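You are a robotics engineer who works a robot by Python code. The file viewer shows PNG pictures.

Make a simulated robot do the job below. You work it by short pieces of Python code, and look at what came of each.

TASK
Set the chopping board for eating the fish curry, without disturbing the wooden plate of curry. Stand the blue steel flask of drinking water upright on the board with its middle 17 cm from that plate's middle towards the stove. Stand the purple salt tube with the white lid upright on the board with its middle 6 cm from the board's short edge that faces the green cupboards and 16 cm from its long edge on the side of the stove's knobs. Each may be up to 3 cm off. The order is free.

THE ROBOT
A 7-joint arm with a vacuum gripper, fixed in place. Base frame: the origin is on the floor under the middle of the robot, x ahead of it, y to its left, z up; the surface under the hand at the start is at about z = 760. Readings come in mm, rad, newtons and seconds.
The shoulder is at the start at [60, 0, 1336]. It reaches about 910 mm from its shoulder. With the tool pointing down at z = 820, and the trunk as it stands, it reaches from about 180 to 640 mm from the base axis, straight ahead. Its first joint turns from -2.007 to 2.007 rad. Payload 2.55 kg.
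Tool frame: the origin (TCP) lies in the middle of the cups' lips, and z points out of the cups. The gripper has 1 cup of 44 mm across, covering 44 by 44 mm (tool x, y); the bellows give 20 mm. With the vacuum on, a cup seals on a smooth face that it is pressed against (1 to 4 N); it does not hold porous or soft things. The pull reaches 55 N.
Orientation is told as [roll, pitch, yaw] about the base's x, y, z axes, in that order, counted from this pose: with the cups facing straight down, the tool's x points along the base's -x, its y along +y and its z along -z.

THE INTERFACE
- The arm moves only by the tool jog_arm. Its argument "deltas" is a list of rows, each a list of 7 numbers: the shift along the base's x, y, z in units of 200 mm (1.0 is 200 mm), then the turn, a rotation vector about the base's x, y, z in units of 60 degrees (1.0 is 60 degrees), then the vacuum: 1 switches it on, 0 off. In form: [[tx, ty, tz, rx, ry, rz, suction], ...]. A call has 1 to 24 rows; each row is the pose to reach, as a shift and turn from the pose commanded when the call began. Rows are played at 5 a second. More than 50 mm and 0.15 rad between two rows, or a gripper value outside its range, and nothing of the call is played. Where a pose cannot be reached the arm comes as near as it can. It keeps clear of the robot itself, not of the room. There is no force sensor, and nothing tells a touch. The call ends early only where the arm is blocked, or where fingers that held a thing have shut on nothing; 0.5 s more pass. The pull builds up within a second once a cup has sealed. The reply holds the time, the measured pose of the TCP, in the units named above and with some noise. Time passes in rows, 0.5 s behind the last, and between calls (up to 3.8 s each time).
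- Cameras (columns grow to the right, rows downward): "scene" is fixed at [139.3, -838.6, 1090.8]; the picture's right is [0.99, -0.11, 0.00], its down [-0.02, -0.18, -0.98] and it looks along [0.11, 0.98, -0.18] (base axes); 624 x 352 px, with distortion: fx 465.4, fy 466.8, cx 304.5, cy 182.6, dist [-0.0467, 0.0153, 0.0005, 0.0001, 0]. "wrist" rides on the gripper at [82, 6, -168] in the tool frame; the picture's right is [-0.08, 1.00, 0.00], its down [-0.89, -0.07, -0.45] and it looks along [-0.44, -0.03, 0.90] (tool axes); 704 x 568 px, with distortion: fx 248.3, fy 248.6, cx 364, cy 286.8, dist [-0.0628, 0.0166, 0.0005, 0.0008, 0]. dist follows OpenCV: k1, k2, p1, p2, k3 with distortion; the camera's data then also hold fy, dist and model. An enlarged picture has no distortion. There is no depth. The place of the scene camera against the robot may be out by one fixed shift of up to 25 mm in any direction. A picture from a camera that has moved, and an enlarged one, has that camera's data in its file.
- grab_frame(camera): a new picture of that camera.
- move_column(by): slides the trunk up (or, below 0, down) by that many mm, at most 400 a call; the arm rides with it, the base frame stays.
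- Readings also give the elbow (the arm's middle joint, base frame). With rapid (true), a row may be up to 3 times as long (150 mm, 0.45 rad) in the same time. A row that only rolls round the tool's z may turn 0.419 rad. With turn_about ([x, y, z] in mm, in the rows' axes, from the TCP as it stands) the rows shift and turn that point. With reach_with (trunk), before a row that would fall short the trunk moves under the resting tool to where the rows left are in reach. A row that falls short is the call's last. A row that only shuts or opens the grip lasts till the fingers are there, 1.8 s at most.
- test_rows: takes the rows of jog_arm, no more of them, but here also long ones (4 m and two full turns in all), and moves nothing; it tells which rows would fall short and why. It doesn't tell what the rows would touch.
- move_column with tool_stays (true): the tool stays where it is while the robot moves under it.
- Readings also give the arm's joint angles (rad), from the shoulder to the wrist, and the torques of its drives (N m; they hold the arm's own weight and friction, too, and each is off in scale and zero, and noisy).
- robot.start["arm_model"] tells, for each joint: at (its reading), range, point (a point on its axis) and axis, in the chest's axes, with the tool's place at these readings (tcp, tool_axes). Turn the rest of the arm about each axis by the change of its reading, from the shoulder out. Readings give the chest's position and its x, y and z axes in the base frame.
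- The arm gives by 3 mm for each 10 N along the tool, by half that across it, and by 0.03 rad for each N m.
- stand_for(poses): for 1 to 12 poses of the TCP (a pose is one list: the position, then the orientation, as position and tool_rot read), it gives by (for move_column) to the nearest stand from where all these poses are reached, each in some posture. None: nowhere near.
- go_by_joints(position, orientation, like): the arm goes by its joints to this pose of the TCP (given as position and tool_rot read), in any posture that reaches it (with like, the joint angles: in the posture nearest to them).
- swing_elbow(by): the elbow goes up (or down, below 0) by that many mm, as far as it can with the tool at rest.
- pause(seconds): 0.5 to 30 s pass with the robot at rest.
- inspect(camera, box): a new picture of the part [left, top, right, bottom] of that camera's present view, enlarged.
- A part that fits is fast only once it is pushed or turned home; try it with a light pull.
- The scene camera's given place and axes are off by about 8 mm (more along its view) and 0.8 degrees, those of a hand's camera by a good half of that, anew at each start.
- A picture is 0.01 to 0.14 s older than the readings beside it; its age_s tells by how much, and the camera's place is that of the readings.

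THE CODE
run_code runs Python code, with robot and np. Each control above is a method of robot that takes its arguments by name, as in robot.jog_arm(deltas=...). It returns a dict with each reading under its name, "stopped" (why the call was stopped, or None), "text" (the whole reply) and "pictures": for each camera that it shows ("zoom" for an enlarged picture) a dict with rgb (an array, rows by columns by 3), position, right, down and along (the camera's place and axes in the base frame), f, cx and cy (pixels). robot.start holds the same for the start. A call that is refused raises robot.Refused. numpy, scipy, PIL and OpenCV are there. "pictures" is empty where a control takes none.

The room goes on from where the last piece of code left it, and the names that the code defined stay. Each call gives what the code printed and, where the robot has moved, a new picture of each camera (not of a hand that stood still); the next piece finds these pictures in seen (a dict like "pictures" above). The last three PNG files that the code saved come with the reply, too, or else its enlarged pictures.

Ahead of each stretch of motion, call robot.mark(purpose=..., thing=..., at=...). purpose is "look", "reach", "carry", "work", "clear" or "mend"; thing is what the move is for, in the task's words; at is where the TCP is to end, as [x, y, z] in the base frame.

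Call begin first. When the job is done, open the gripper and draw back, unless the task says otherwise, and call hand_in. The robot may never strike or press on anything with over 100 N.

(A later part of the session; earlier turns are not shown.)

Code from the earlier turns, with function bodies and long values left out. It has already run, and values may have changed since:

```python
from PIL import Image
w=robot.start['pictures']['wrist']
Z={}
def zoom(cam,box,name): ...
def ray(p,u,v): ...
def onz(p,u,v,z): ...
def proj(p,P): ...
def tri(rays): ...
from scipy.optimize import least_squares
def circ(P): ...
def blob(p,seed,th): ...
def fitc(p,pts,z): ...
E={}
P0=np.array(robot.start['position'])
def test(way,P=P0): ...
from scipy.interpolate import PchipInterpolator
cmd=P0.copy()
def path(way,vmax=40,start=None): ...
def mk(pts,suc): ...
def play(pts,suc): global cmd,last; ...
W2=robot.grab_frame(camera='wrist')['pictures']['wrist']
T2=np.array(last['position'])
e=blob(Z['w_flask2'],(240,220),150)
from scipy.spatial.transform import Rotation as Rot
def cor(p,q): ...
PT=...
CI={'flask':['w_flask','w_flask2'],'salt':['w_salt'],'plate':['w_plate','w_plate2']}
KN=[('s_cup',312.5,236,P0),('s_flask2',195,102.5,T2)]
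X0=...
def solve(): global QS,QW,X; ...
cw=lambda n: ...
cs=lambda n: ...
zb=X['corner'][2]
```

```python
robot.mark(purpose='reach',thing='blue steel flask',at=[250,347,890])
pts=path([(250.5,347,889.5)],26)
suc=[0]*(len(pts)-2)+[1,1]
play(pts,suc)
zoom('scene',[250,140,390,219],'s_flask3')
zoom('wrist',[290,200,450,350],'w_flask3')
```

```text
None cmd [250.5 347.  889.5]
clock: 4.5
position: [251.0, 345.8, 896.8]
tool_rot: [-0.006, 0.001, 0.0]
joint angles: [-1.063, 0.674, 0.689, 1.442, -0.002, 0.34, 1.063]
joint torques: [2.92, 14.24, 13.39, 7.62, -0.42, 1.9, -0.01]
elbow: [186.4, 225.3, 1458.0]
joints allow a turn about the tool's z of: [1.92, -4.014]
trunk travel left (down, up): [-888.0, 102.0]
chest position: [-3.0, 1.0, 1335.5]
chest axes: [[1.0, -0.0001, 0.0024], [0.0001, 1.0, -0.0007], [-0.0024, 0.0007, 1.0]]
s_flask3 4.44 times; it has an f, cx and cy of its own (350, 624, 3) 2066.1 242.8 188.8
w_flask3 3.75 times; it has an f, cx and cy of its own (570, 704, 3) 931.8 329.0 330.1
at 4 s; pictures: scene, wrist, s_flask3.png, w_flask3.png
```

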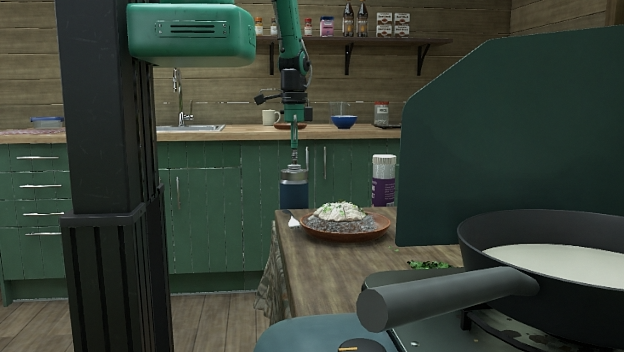

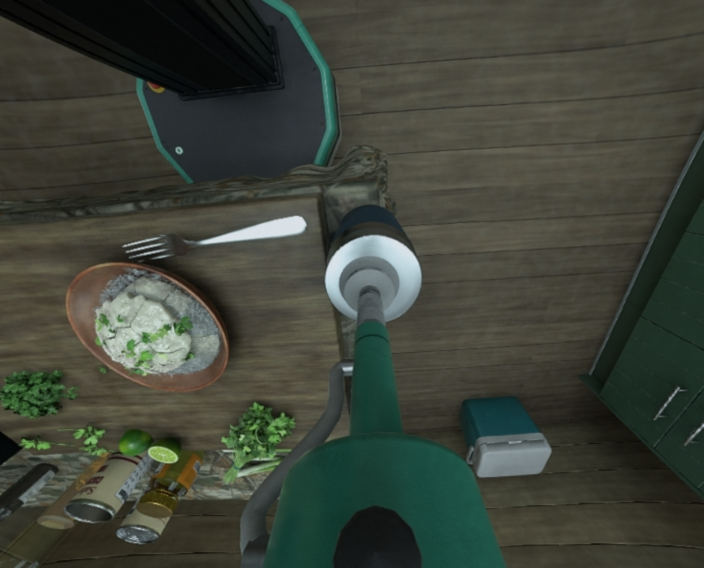

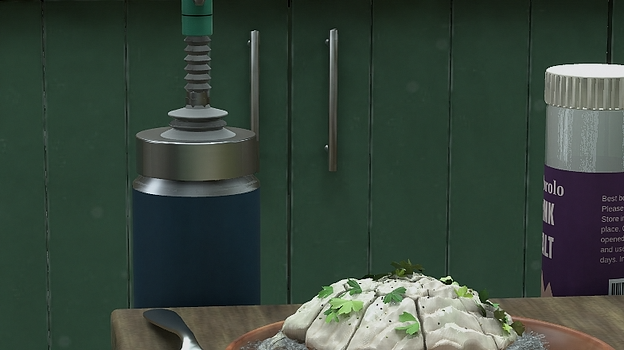

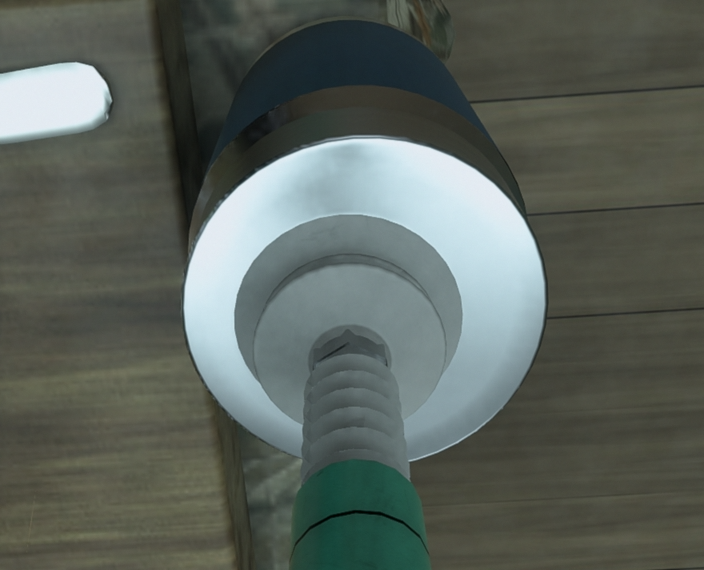

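```python
robot.mark(purpose='carry',thing='blue steel flask',at=[332,-95,942])
play(path([(250.5,347,930),(251,346.5,960),(262,330,1000)],30),1)
T4=np.array(last['position'])
zoom('scene',[235,115,375,205],'s_flask4')
zoom('wrist',[290,200,450,350],'w_flask4')
```

```text
None cmd [ 262.  330. 1000.]
clock: 6.7
position: [261.2, 328.9, 998.8]
tool_rot: [-0.007, -0.002, -0.001]
joint angles: [-1.018, 0.363, 0.641, 1.655, -0.005, 0.489, 1.023]
joint torques: [3.1, 8.88, 10.01, 7.23, -0.75, 2.38, -0.03]
elbow: [165.4, 174.9, 1538.3]
joints allow a turn about the tool's z of: [1.92, -4.014]
trunk travel left (down, up): [-888.0, 102.0]
chest position: [-2.5, 2.2, 1335.8]
chest axes: [[1.0, 0.0, 0.0017], [0.0, 1.0, -0.0023], [-0.0017, 0.0023, 1.0]]
s_flask4 3.90 times; it has an f, cx and cy of its own (350, 624, 3) 1812.8 309.9 262.9
w_flask4 3.75 times; it has an f, cx and cy of its own (570, 704, 3) 931.8 329.0 330.1
at 7 s; pictures: scene, wrist, s_flask4.png, w_flask4.png
```

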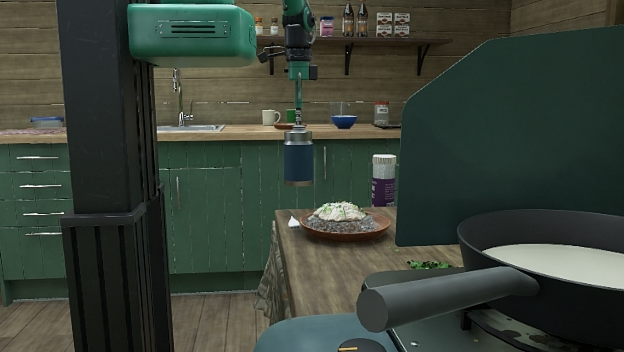

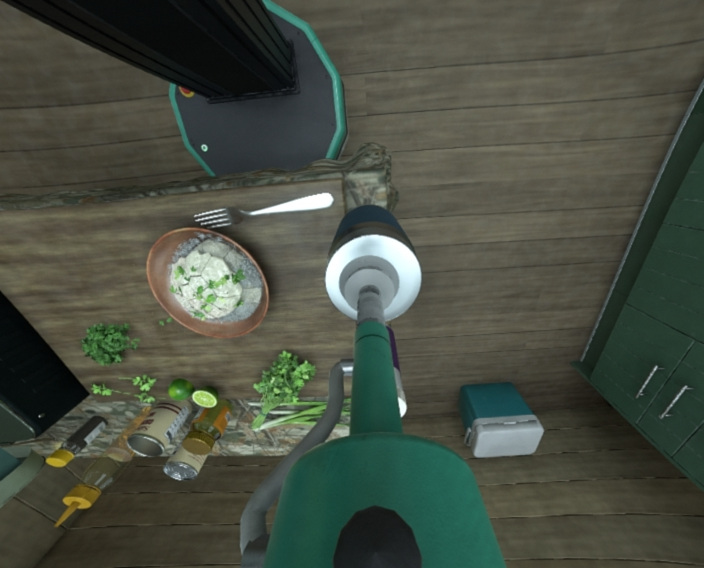

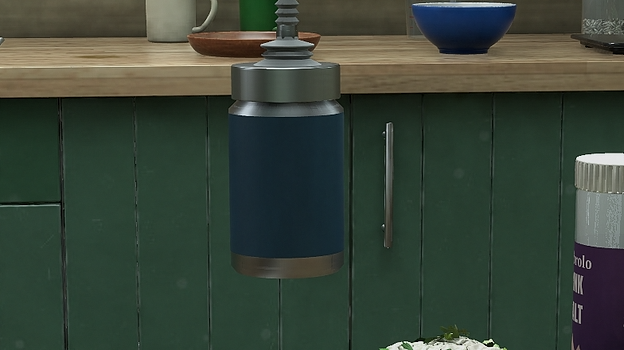

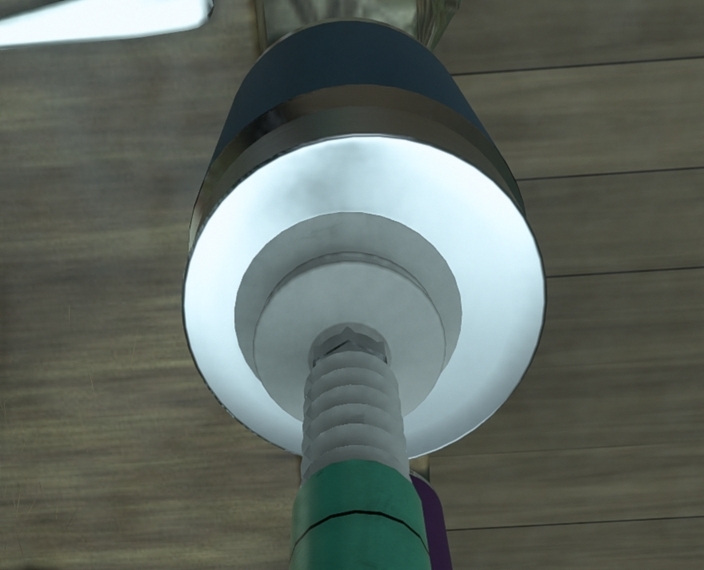

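```python
def ony(p,u,v,y):
    o,d=ray(p,u,v); return o+d*(y-o[1])/d[1]
print(ony(cs('s_flask4'),286,65,331),ony(cs('s_flask4'),287,279,331-36))
print('curry top',ony(cs('s_plate'),290,55,130),ony(cs('s_plate'),290,75,80))
e=np.array([(185,300),(546,290),(365,135),(240,183),(490,182)],float)
print(fitc(cw('w_flask4'),e,T4[2]))
pts=path([(300,275,1035),(342,195,1052),(350,80,1052),(342,-35,1048),(334,-88,1015),(333,-96,968)],40)
print(len(pts));print(pts)
print(robot.test_rows(deltas=mk(pts,1))['text'])
```

```text
[259.81 331.   998.84] [256.15 295.   862.78]
curry top [334.2  130.   866.04] [324.6   80.   869.83]
(array([258.5 , 331.  ,  35.03]), np.float64(0.17403407796897158))
16
[[ 266.96  323.6  1005.53]
 [ 278.91  307.29 1018.09]
 [ 297.81  278.58 1033.71]
 [ 317.76  248.02 1043.57]
 [ 336.05  215.74 1050.55]
 [ 343.99  179.01 1052.  ]
 [ 347.58  141.37 1052.  ]
 [ 349.61  103.61 1052.  ]
 [ 349.81   65.79 1051.94]
 [ 347.86   28.04 1051.24]
 [ 344.57   -9.6  1049.68]
 [ 340.55  -46.87 1045.52]
 [ 335.44  -79.09 1026.94]
 [ 333.33  -93.35  995.84]
 [ 333.02  -95.83  975.  ]
 [ 333.    -96.    968.  ]]
every row is in reach
at 7 s; pictures: scene, wrist
```

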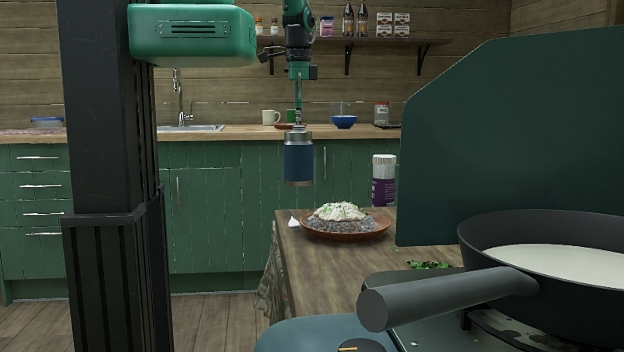

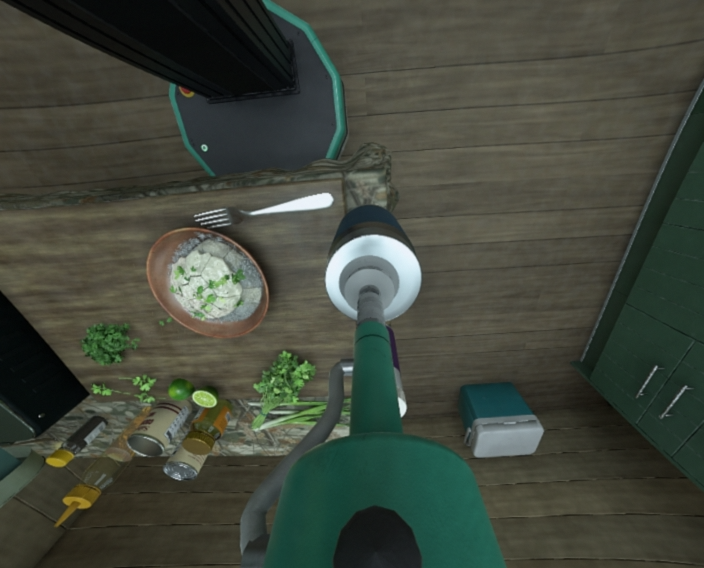

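```python
robot.mark(purpose='carry',thing='blue steel flask',at=[339,-95,940])
pts=path([(300,275,1035),(342,195,1052),(350,80,1052),(345,-35,1048),(340,-87,1015),(339,-95,965)],40)
t=robot.test_rows(deltas=mk(pts,1))['text'];print(t)
assert 'every row' in t
play(pts,1)
T5=np.array(last['position'])
zoom('scene',[270,150,480,290],'s_flask5')
zoom('wrist',[290,170,450,350],'w_flask5')
zoom('wrist',[380,120,590,290],'w_plate5')
```

```text
every row is in reach
None cmd [339. -95. 965.]
clock: 10.3
position: [338.7, -93.1, 963.3]
tool_rot: [-0.002, -0.002, 0.0]
joint angles: [0.333, 0.251, 0.785, 1.881, 0.009, 0.223, -0.34]
joint torques: [2.01, 1.17, 0.98, -1.96, -0.49, -1.76, 0.07]
elbow: [240.6, -63.4, 1539.2]
joints allow a turn about the tool's z of: [3.316, -2.618]
trunk travel left (down, up): [-888.0, 102.0]
chest position: [-2.6, 2.6, 1335.8]
chest axes: [[1.0, 0.0, 0.0017], [0.0, 1.0, -0.0026], [-0.0017, 0.0026, 1.0]]
s_flask5 2.49 times; it has an f, cx and cy of its own (350, 624, 3) 1158.5 134.8 81.4
w_flask5 3.11 times; it has an f, cx and cy of its own (570, 704, 3) 773.1 333.0 370.8
w_plate5 3.16 times; it has an f, cx and cy of its own (570, 704, 3) 784.4 -50.7 558.4
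at 10 s; pictures: scene, wrist, s_flask5.png, w_flask5.png, w_plate5.png
```

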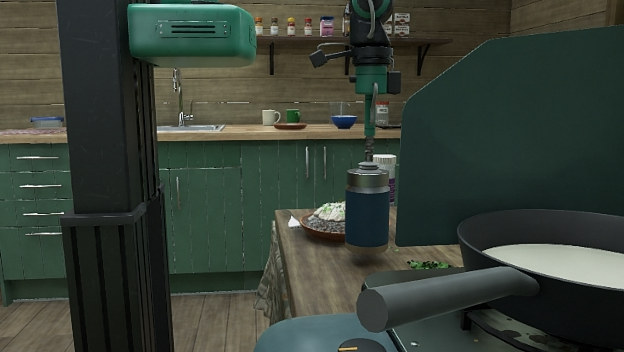

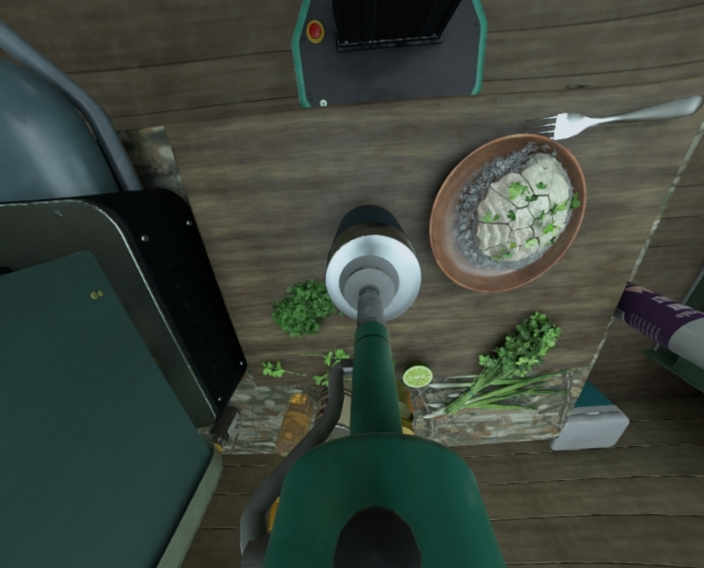

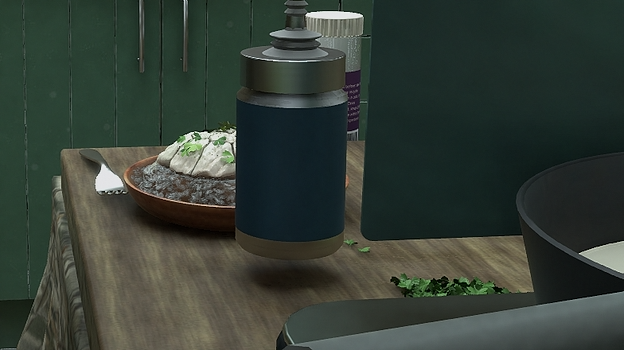

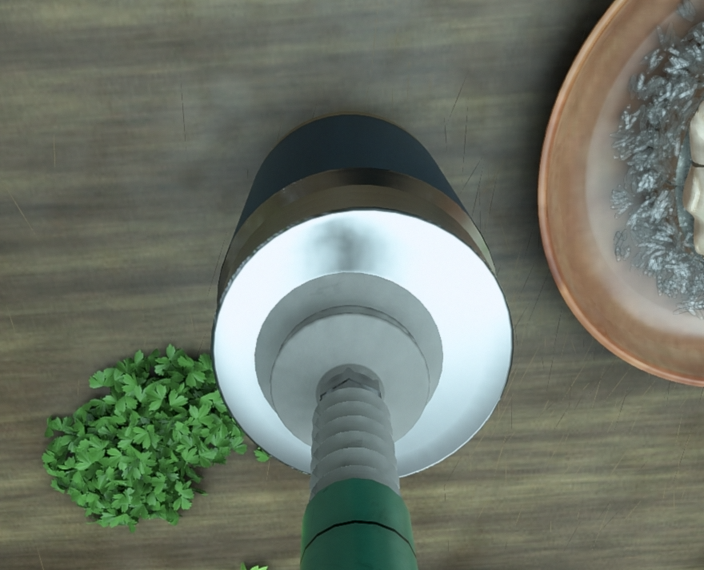

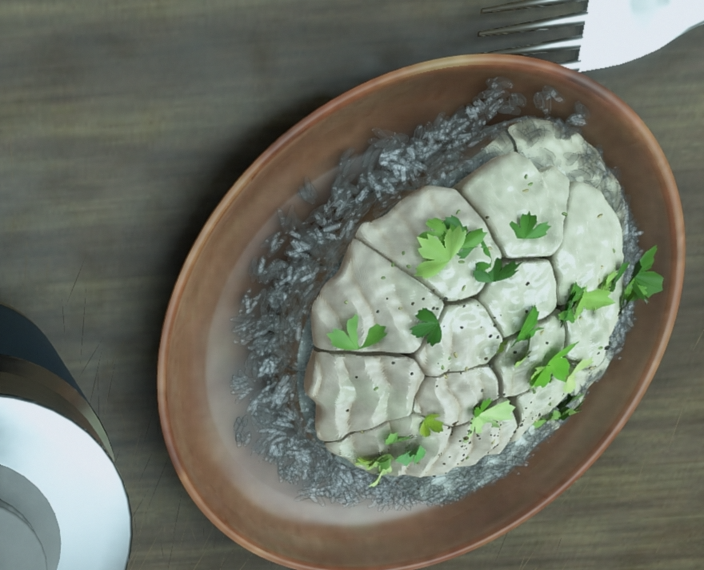

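```python
E['w_plate5']=np.array([(157,390),(170,305),(215,212),(290,129),(380,75),(490,53),(580,73),(650,132),(685,240),(668,340),(610,447),(530,518),(440,560),(260,555),(195,500)],float)
print(fitc(cw('w_plate5'),E['w_plate5'],830))
zoom('wrist',[110,80,230,180],'w_c5a')
zoom('wrist',[530,310,650,410],'w_c5b')
zoom('wrist',[590,260,704,380],'w_salt5')
```

```text
(array([332.75,  76.44,  94.93]), np.float64(0.43865726320503906))
w_c5a 5.15 times; it has an f, cx and cy of its own (570, 704, 3) 1279.5 1406.5 1135.9
w_c5b 5.31 times; it has an f, cx and cy of its own (570, 704, 3) 1317.7 -903.2 -123.6
w_salt5 4.48 times; it has an f, cx and cy of its own (570, 704, 3) 1112.9 -983.1 128.4
at 10 s; pictures: w_c5a.png, w_c5b.png, w_salt5.png
```

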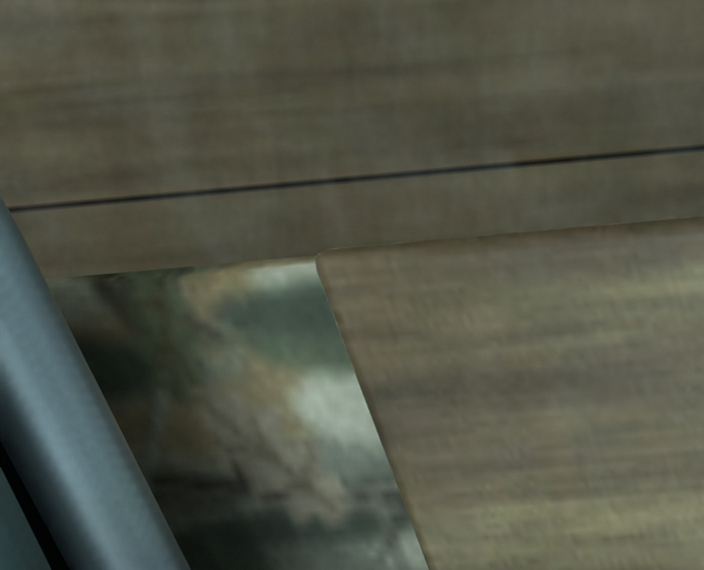

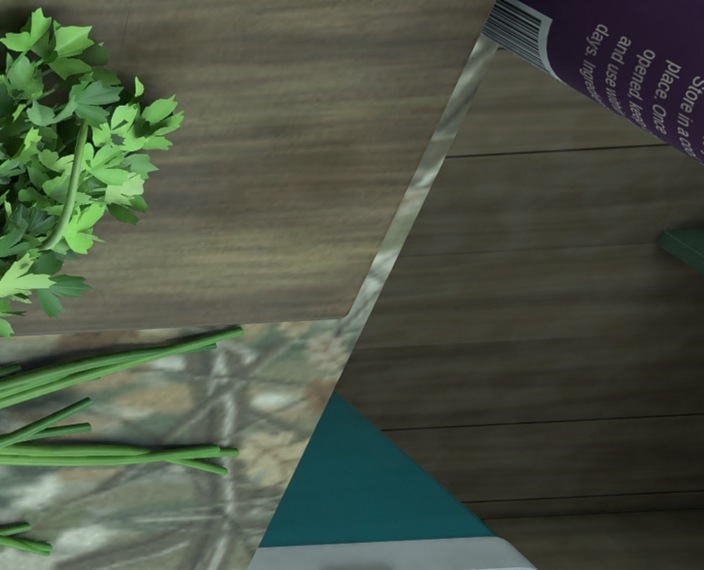

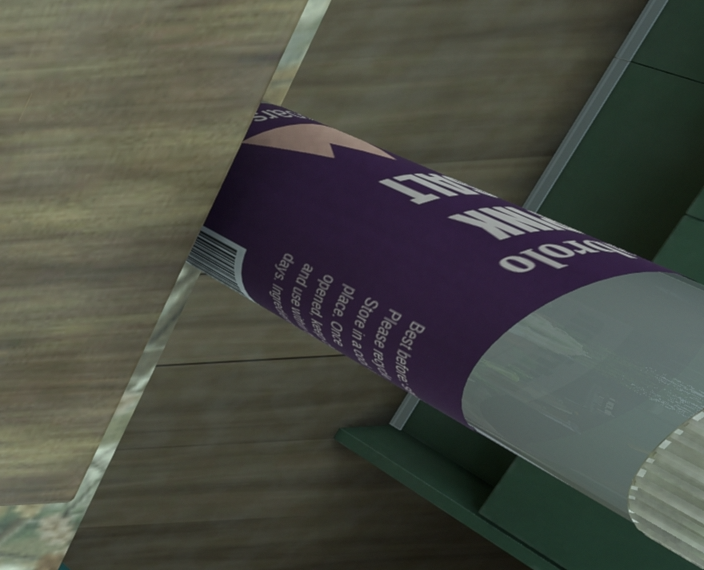

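```python
print(tri([ray(cw('w_c5a'),315,253),ray(cw('w_stove'),197,154)]))
print(tri([ray(cw('w_c5b'),347,317),ray(cw('w_salt'),134,436)]))
PT['corner2']=[('w_c5a',315,253),('w_stove',197,154)];X0['corner2']=(195,-315,802)
PT['corner3']=[('w_c5b',347,317),('w_salt',134,436)];X0['corner3']=(611,299,802)
CI['plate'].append('w_plate5')
PT['tine1'].append(('w_plate5',481,11));PT['tine2'].append(('w_plate5',478,34))
KN.append(('s_flask5',293,53,T5))
solve()
print(ony(cs('s_flask5'),288,259,-91-36))
```

```text
(array([ 193.4, -325.1,  792.8]), [np.float64(0.3), np.float64(0.3)])
(array([613.3, 298.7, 801.1]), [np.float64(1.4), np.float64(1.4)])
10.562500076093665 [ 2.28 -5.96 -4.62] [0.26 0.17 0.41] [  5.71 -18.9   -1.18] [-0.04  0.14 -0.08] [34.93 29.96 94.98]
leaf1 [399.7  -35.5  806.57]
leaf2 [404.66 -54.05 807.06]
tine1 [225.13  86.09 816.67]
tine2 [231.56  86.56 816.65]
corner [195.76 300.02 801.23]
tcorner [187.86 361.11 757.36]
flask [249.8  347.26 896.54]
salt [489.28 337.42 931.9 ]
plate [332.78  76.96 829.46]
corner2 [ 193.2  -325.85  791.84]
corner3 [613.75 298.64 801.58]
[ 328.74 -127.    828.11]
at 10 s; pictures: none, as the robot has not moved
```

```python
robot.mark(purpose='carry',thing='blue steel flask',at=[339,-96,937])
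play(np.array([(339,-95.5,958),(339,-96,949),(339,-96,942),(339,-96,938.5),(339,-96,936.5)]),1)
z=zoom('scene',[270,150,480,290],'s_flask6')
```

```text
None cmd [339.  -96.  936.5]
clock: 11.5
position: [337.9, -96.7, 941.9]
tool_rot: [0.003, 0.002, 0.0]
joint angles: [0.342, 0.326, 0.81, 1.826, 0.016, 0.187, -0.358]
joint torques: [1.21, 3.92, 2.15, -3.03, -0.15, -2.57, 0.09]
elbow: [256.3, -71.9, 1518.4]
joints allow a turn about the tool's z of: [3.316, -2.618]
trunk travel left (down, up): [-888.0, 102.0]
chest position: [-3.4, 4.1, 1336.3]
chest axes: [[1.0, -0.0001, 0.0027], [0.0001, 1.0, -0.0026], [-0.0027, 0.0026, 1.0]]
s_flask6 2.49 times; it has an f, cx and cy of its own (350, 624, 3) 1158.5 134.8 81.4
at 12 s; pictures: scene, wrist, s_flask6.png
```

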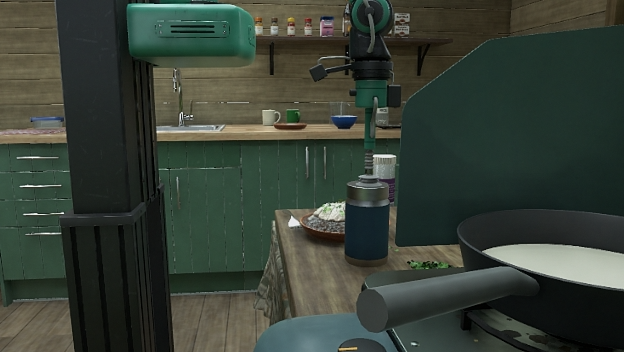

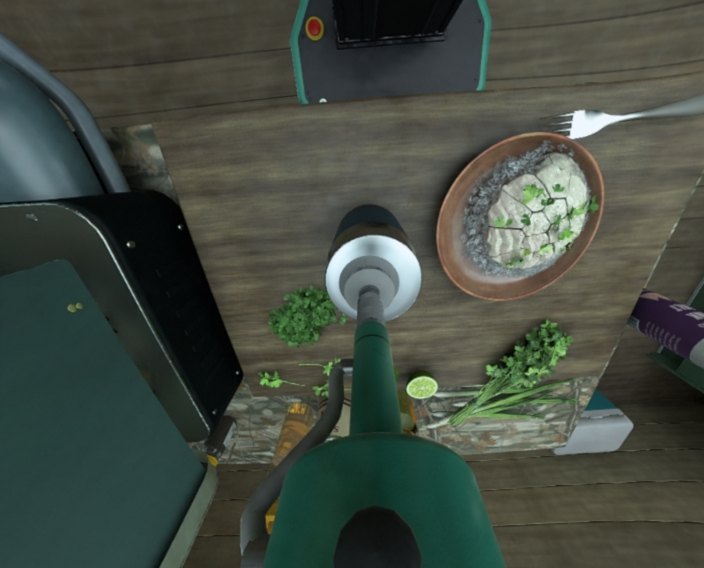

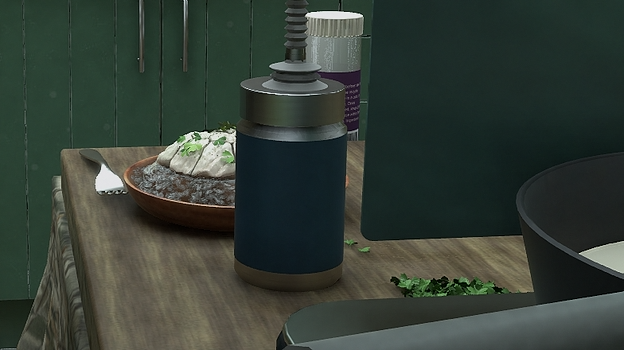

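```python
robot.mark(purpose='clear',thing='blue steel flask',at=[339,-96,975])
play(np.array([cmd]),0)
play(np.array([(339,-96,942),(339,-96,956),(339,-96,975)]),0)
z=zoom('scene',[270,150,480,290],'s_flask7')
d=np.abs(z['rgb'][150:300,225:355].astype(float)-Z['s_flask6']['rgb'][150:300,225:355]).mean();print('flask diff',d)
if d<5:
    robot.mark(purpose='reach',thing='purple salt tube',at=[489,337,930])
    play(path([(400,80,1000),(489.5,337,1000)],45),0)
    T8=np.array(last['position'])
    zoom('scene',[320,115,450,190],'s_salt8')
    zoom('wrist',[300,190,440,330],'w_salt8')
```

```text
None cmd [339.  -96.  936.5]
clock: 12.4
position: [340.9, -96.4, 937.8]
tool_rot: [0.001, 0.0, 0.0]
joint angles: [0.333, 0.33, 0.817, 1.827, 0.005, 0.169, -0.34]
joint torques: [-0.56, -7.86, -5.33, -2.31, 0.31, 0.24, -0.08]
elbow: [257.4, -68.3, 1515.0]
joints allow a turn about the tool's z of: [3.316, -2.618]
trunk travel left (down, up): [-888.0, 102.0]
chest position: [1.6, 0.8, 1335.1]
chest axes: [[1.0, 0.0001, -0.0003], [-0.0001, 1.0, -0.0007], [0.0003, 0.0007, 1.0]]
None cmd [339. -96. 975.]
clock: 14.1
position: [339.6, -96.7, 975.2]
tool_rot: [0.001, 0.002, 0.0]
joint angles: [0.333, 0.211, 0.77, 1.913, 0.003, 0.25, -0.337]
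joint torques: [-0.36, -8.31, -5.87, -2.84, 0.25, 0.0, -0.08]
elbow: [233.2, -61.0, 1547.0]
joints allow a turn about the tool's z of: [3.316, -2.618]
trunk travel left (down, up): [-888.0, 102.0]
chest position: [1.7, 0.8, 1335.2]
chest axes: [[1.0, 0.0, -0.0005], [0.0, 1.0, -0.0007], [0.0005, 0.0007, 1.0]]
s_flask7 2.49 times; it has an f, cx and cy of its own (350, 624, 3) 1158.5 134.8 81.4
flask diff 0.9812649572649572
None cmd [ 489.5  337.  1000. ]
clock: 17.6
position: [490.7, 336.3, 997.2]
tool_rot: [0.001, 0.003, 0.0]
joint angles: [-0.658, 0.887, 0.361, 1.033, 0.005, 0.86, 0.654]
joint torques: [-0.59, -16.13, -8.89, -5.35, 0.25, -0.04, -0.01]
elbow: [283.2, 173.4, 1449.4]
joints allow a turn about the tool's z of: [2.269, -3.665]
trunk travel left (down, up): [-888.0, 102.0]
chest position: [0.9, 4.3, 1335.5]
chest axes: [[1.0, 0.0, -0.0011], [0.0, 1.0, -0.0025], [0.0011, 0.0025, 1.0]]
s_salt8 4.66 times; it has an f, cx and cy of its own (350, 624, 3) 2169.5 -65.2 315.9
w_salt8 4.02 times; it has an f, cx and cy of its own (570, 704, 3) 998.8 327.5 394.7
at 18 s; pictures: scene, wrist, s_flask7.png, s_salt8.png, w_salt8.png
```

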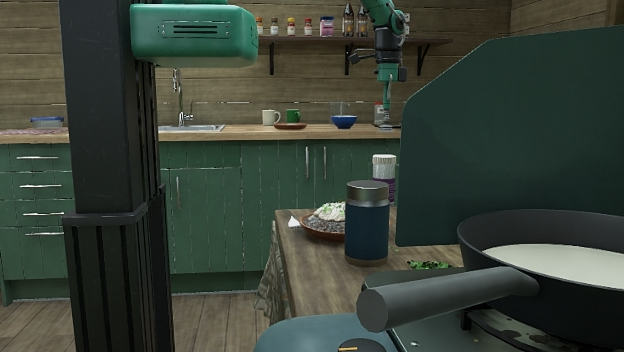

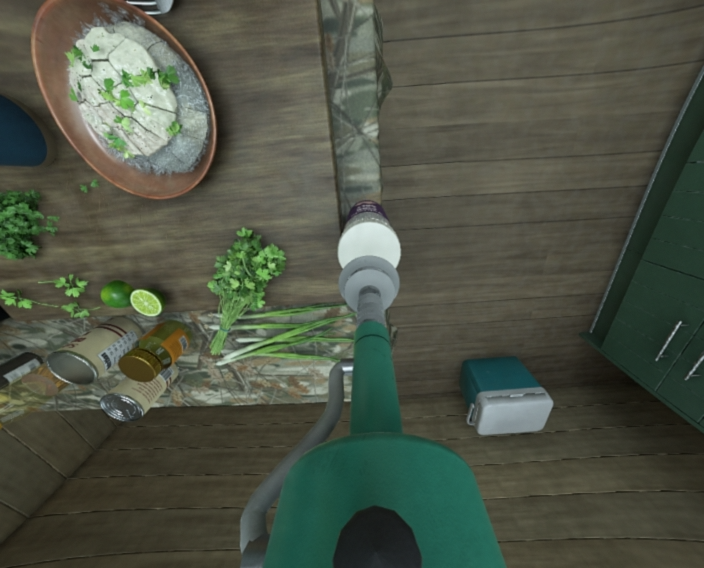

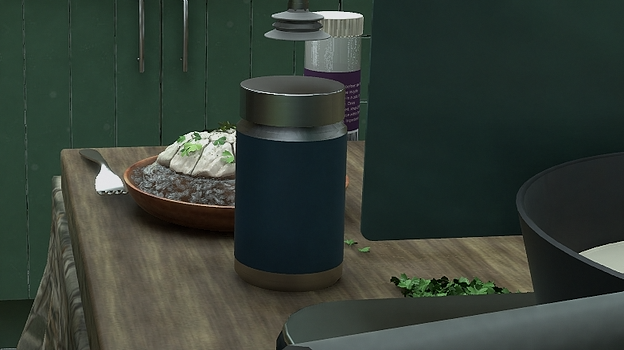

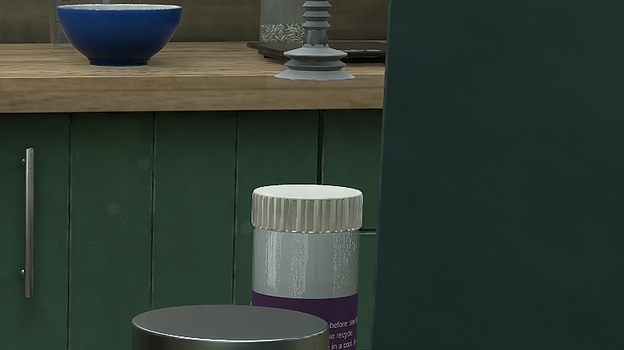

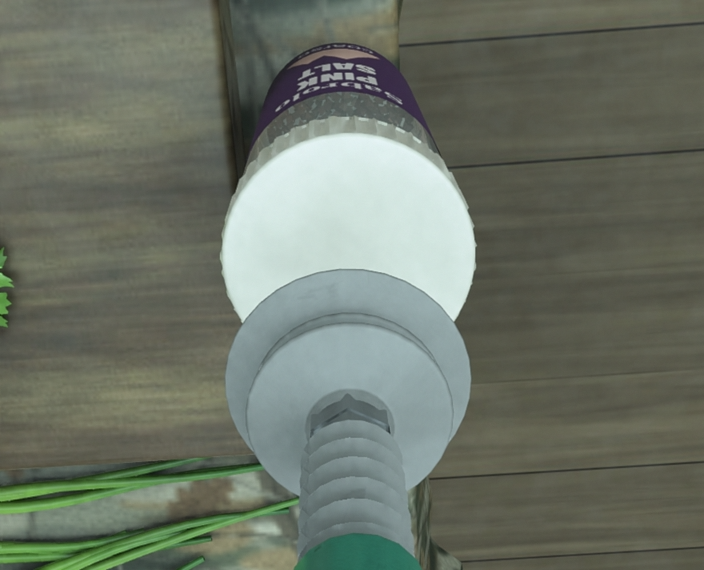

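```python
e=blob(Z['w_salt8'],(340,200),205)
E['w_salt8']=e[np.hypot(e[:,0]-348,(e[:,1]-380)*1.1)>135]
for zz in (928,932,936): print(zz,fitc(cw('w_salt'),E['w_salt'],zz),fitc(cw('w_salt8'),E['w_salt8'],zz))
print(T8,ony(cs('s_salt8'),315,77,336.5),ony(cs('s_salt8'),307,192,337))
print(Z['w_salt8']['position'])
```

```text
928 (array([492.19, 339.72,  30.33]), np.float64(0.11574437294832043)) (array([490.27, 337.17,  30.48]), np.float64(0.06658199519033156))
932 (array([489.35, 337.3 ,  29.95]), np.float64(0.11427884976959472)) (array([488.94, 337.16,  29.96]), np.float64(0.06544214014238632))
936 (array([486.51, 334.88,  29.56]), np.float64(0.11281340825439919)) (array([487.61, 337.15,  29.44]), np.float64(0.06430229461391321))
[490.7 336.3 997.2] [491.42 336.5  997.11] [488.89 337.   931.95]
[ 410.1  342.4 1166.3]
at 18 s; pictures: none, as the robot has not moved
```

```python
robot.mark(purpose='reach',thing='purple salt tube',at=[489,337,929])
pts=path([(488.3,337.6,929)],24)
play(pts,[0]*(len(pts)-1)+[1])
zoom('scene',[320,115,450,190],'s_salt9')
zoom('wrist',[300,200,440,340],'w_salt9')
```

```text
None cmd [488.3 337.6 929. ]
clock: 19.5
position: [486.3, 337.1, 931.0]
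tool_rot: [-0.006, -0.005, 0.0]
joint angles: [-0.668, 1.047, 0.37, 0.944, -0.007, 0.782, 0.672]
joint torques: [-0.61, 4.48, 5.31, 2.87, 0.47, -0.38, -0.11]
elbow: [291.0, 183.0, 1404.6]
joints allow a turn about the tool's z of: [2.269, -3.665]
trunk travel left (down, up): [-888.0, 102.0]
chest position: [-1.7, 1.1, 1335.8]
chest axes: [[1.0, 0.0, 0.0014], [0.0, 1.0, -0.0008], [-0.0014, 0.0008, 1.0]]
s_salt9 4.66 times; it has an f, cx and cy of its own (350, 624, 3) 2169.5 -65.2 315.9
w_salt9 4.03 times; it has an f, cx and cy of its own (570, 704, 3) 1000.1 327.5 353.8
at 20 s; pictures: scene, wrist, s_salt9.png, w_salt9.png
```

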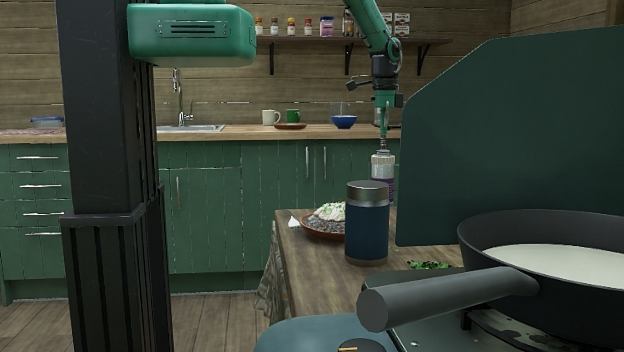

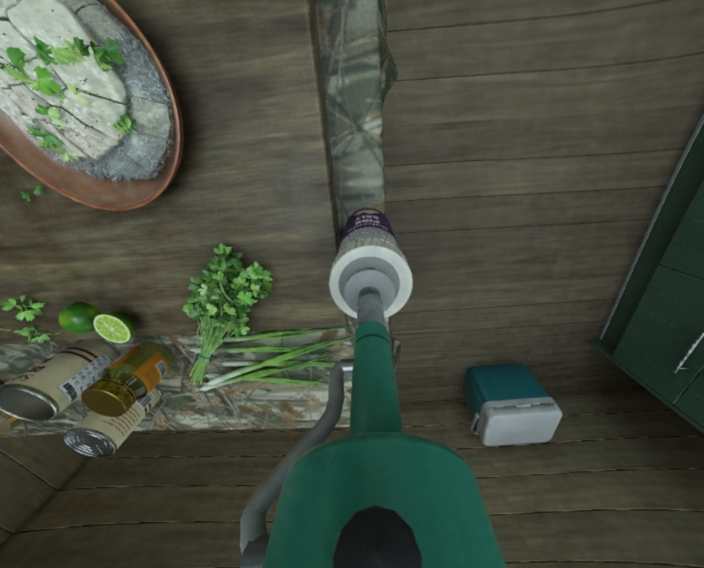

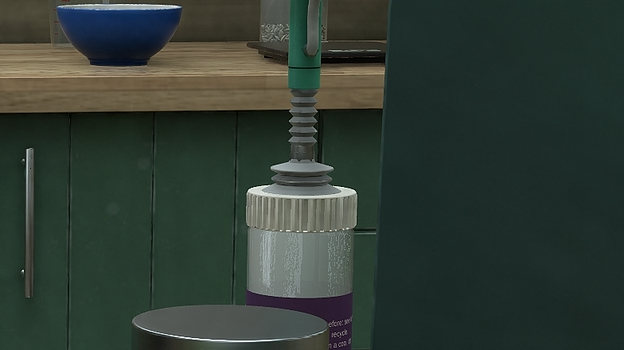

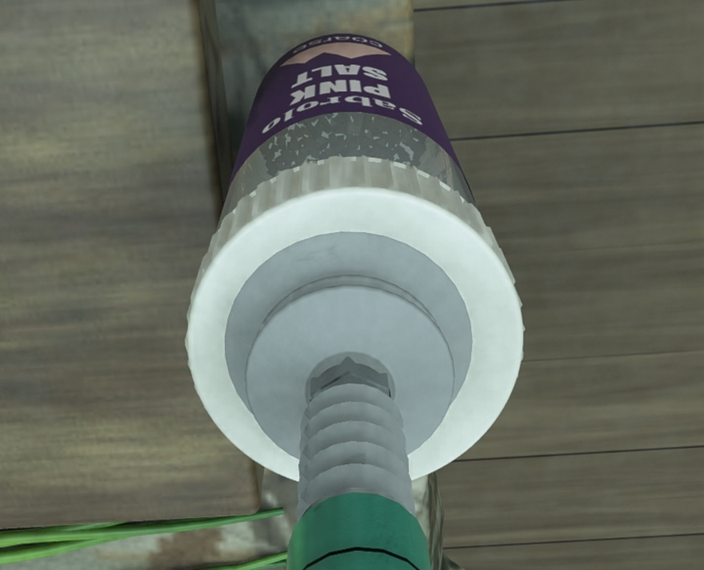

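```python
robot.mark(purpose='carry',thing='purple salt tube',at=[356,239,975])
pts=path([(488.3,337.6,960),(487.5,337,990),(465,320,1016),(420,287,1022),(374,252,1014),(357,239.3,992),(356.5,239,979)],32)
pts=np.vstack([pts,[356.5,239,975]])
print(pts)
t=robot.test_rows(deltas=mk(pts,1))['text'];print(t)
assert 'every row' in t
play(pts,1)
zoom('scene',[280,115,440,235],'s_salt10')
zoom('wrist',[300,200,440,340],'w_salt10')
```

```text
[[ 488.3   337.6   936.9 ]
 [ 488.3   337.6   956.09]
 [ 487.69  337.14  986.55]
 [ 474.44  327.1  1010.53]
 [ 451.22  309.87 1019.14]
 [ 426.71  291.98 1021.85]
 [ 402.4   273.68 1020.8 ]
 [ 378.56  255.45 1015.61]
 [ 360.04  241.52 1000.66]
 [ 356.6   239.06  984.64]
 [ 356.5   239.    979.  ]
 [ 356.5   239.    975.  ]]
every row is in reach
None cmd [356.5 239.  975. ]
clock: 22.3
position: [353.6, 237.1, 976.9]
tool_rot: [-0.004, -0.001, -0.002]
joint angles: [-0.677, 0.403, 0.668, 1.649, -0.002, 0.422, 0.681]
joint torques: [-1.19, 3.88, 4.27, 1.16, 0.37, -0.44, -0.05]
elbow: [227.9, 137.7, 1523.8]
joints allow a turn about the tool's z of: [2.269, -3.665]
trunk travel left (down, up): [-888.0, 102.0]
chest position: [-1.8, 1.0, 1335.9]
chest axes: [[1.0, 0.0, 0.0015], [0.0, 1.0, -0.0007], [-0.0015, 0.0007, 1.0]]
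s_salt10 2.91 times; it has an f, cx and cy of its own (350, 624, 3) 1355.4 149.4 197.3
w_salt10 4.03 times; it has an f, cx and cy of its own (570, 704, 3) 1000.1 327.5 353.8
at 22 s; pictures: scene, wrist, s_salt10.png, w_salt10.png
```

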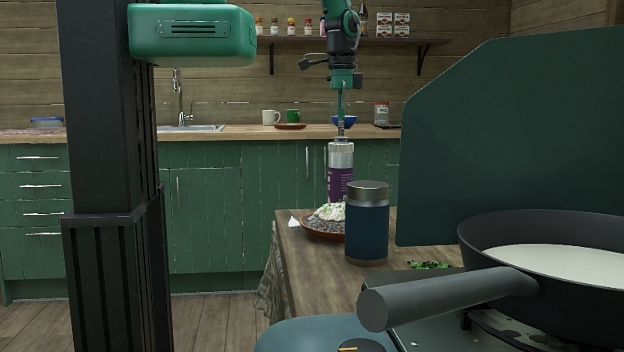

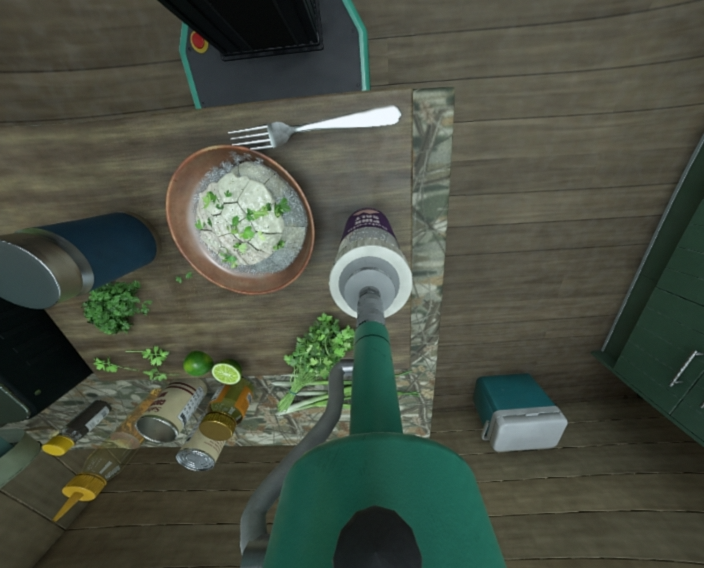

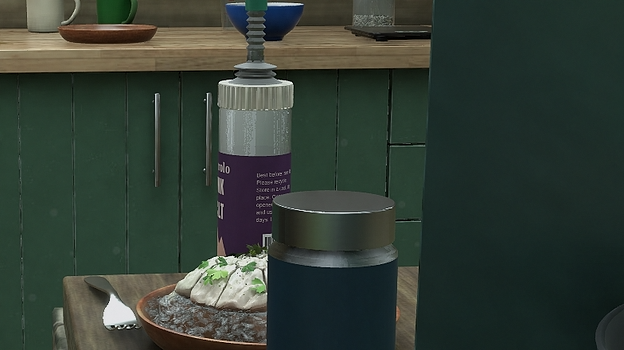

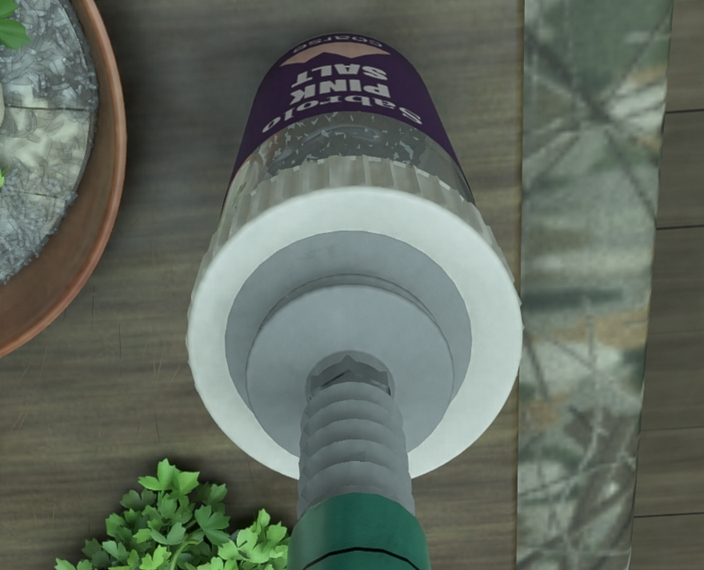

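```python
robot.mark(purpose='clear',thing='purple salt tube',at=[356,239,1085])
play(np.array([cmd]),0)
play(path([(356.5,239,1085)],32),0)
zoom('scene',[250,95,450,275],'s_end')
zoom('wrist',[300,170,440,310],'w_salt11')
zoom('wrist',[30,160,210,300],'w_flask11')
```

```text
None cmd [356.5 239.  975. ]
clock: 23.7
position: [354.5, 236.6, 975.8]
tool_rot: [-0.004, -0.001, -0.002]
joint angles: [-0.675, 0.403, 0.668, 1.649, -0.003, 0.422, 0.679]
joint torques: [-0.3, -10.01, -6.9, -4.03, 0.23, -0.05, -0.03]
elbow: [229.6, 134.8, 1522.0]
joints allow a turn about the tool's z of: [2.269, -3.665]
trunk travel left (down, up): [-888.0, 102.0]
chest position: [0.9, 2.9, 1335.7]
chest axes: [[1.0, 0.0, -0.0005], [0.0, 1.0, -0.002], [0.0005, 0.002, 1.0]]
None cmd [ 356.5  239.  1085. ]
clock: 25.3
position: [355.8, 239.2, 1086.1]
tool_rot: [-0.004, -0.001, -0.002]
joint angles: [-0.677, 0.162, 0.552, 1.758, -0.002, 0.67, 0.679]
joint torques: [-0.85, -9.55, -7.22, -4.7, 0.21, 0.15, -0.02]
elbow: [179.8, 97.7, 1584.3]
joints allow a turn about the tool's z of: [2.269, -3.665]
trunk travel left (down, up): [-888.0, 102.0]
chest position: [0.8, 2.8, 1335.6]
chest axes: [[1.0, 0.0, -0.0004], [0.0, 1.0, -0.002], [0.0004, 0.002, 1.0]]
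s_end 1.94 times; it has an f, cx and cy of its own (350, 624, 3) 903.0 222.8 170.4
w_salt11 4.01 times; it has an f, cx and cy of its own (570, 704, 3) 994.5 327.7 476.3
w_flask11 3.55 times; it has an f, cx and cy of its own (570, 704, 3) 881.4 1264.3 499.6
at 25 s; pictures: scene, wrist, s_end.png, w_salt11.png, w_flask11.png
```

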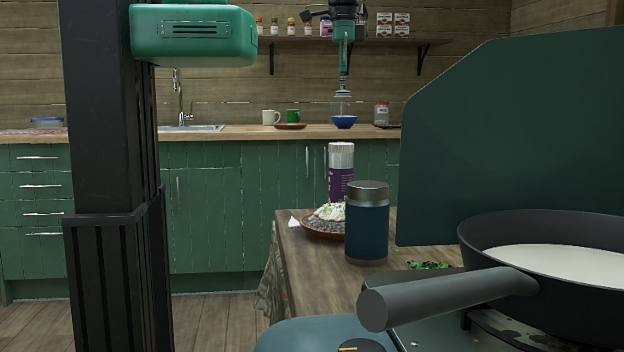

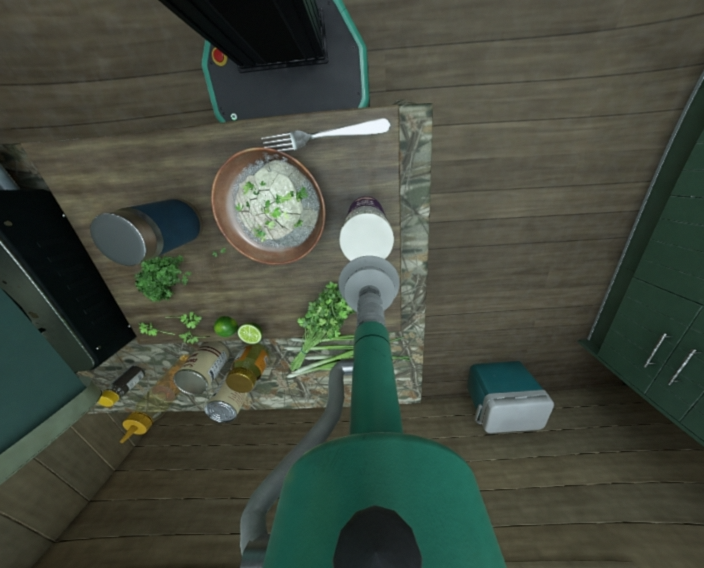

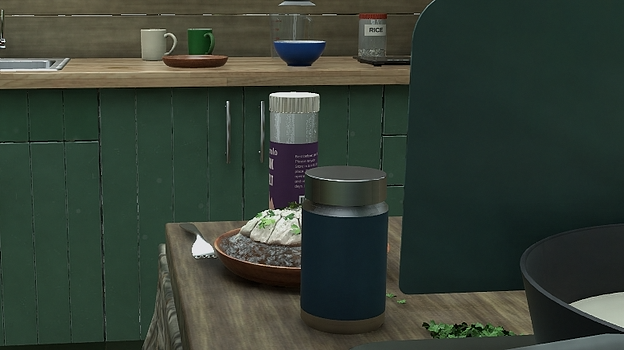

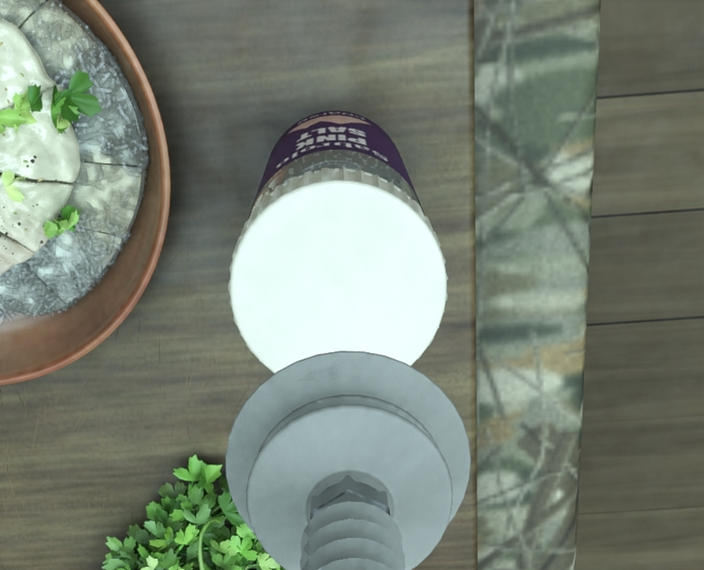

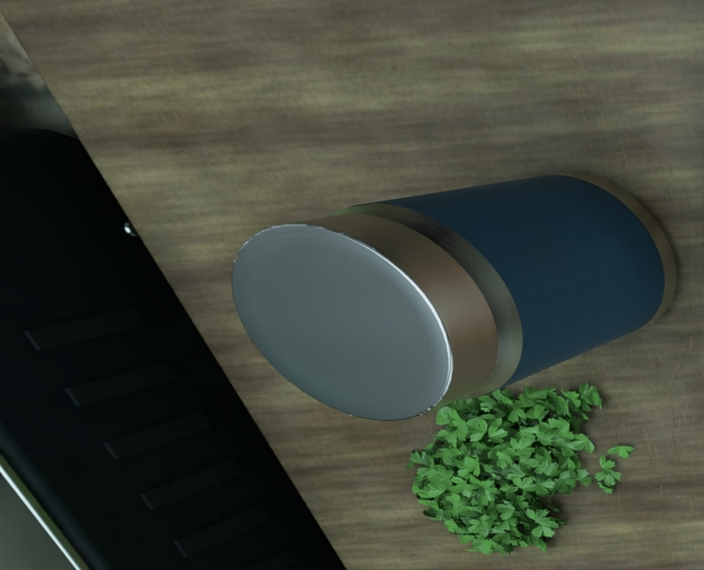

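```python
Wf=cor(seen['wrist'],QW)
e=blob(Z['w_salt11'],(340,270),215);e=e[e[:,1]<335]
S=fitc(cw('w_salt11'),e,977)[0]
F=fitc(cw('w_flask11'),np.array([(232,282),(250,238),(295,224),(370,248),(430,308),(453,365),(437,405),(390,420),(310,395),(252,340)],float),941.5)[0]
Pl=fitc(Wf,np.array([(211.5,197),(262,147.5),(326,213),(276,264)],float),829.5)[0]
ey=onz(cw('w_salt11'),476,150,803);ex=onz(Wf,362,108.5,803)
print('salt',S,'flask',F,'plate',Pl,ey,ex)
print('flask-plate',F[:2]-Pl[:2],'salt to short edge',ey[1]-S[1],'to long edge',S[0]-ex[0])
```

```text
salt [354.72 237.45  29.83] flask [337.83 -91.94  35.31] plate [332.98  77.43  94.86] [346.16 299.07 803.  ] [197.72 242.65 803.  ]
flask-plate [   4.86 -169.37] salt to short edge 61.618095491822004 to long edge 157.0085747844832
at 25 s; pictures: none, as the robot has not moved
```

Request:
hand_in()

```text
Handed in.
```

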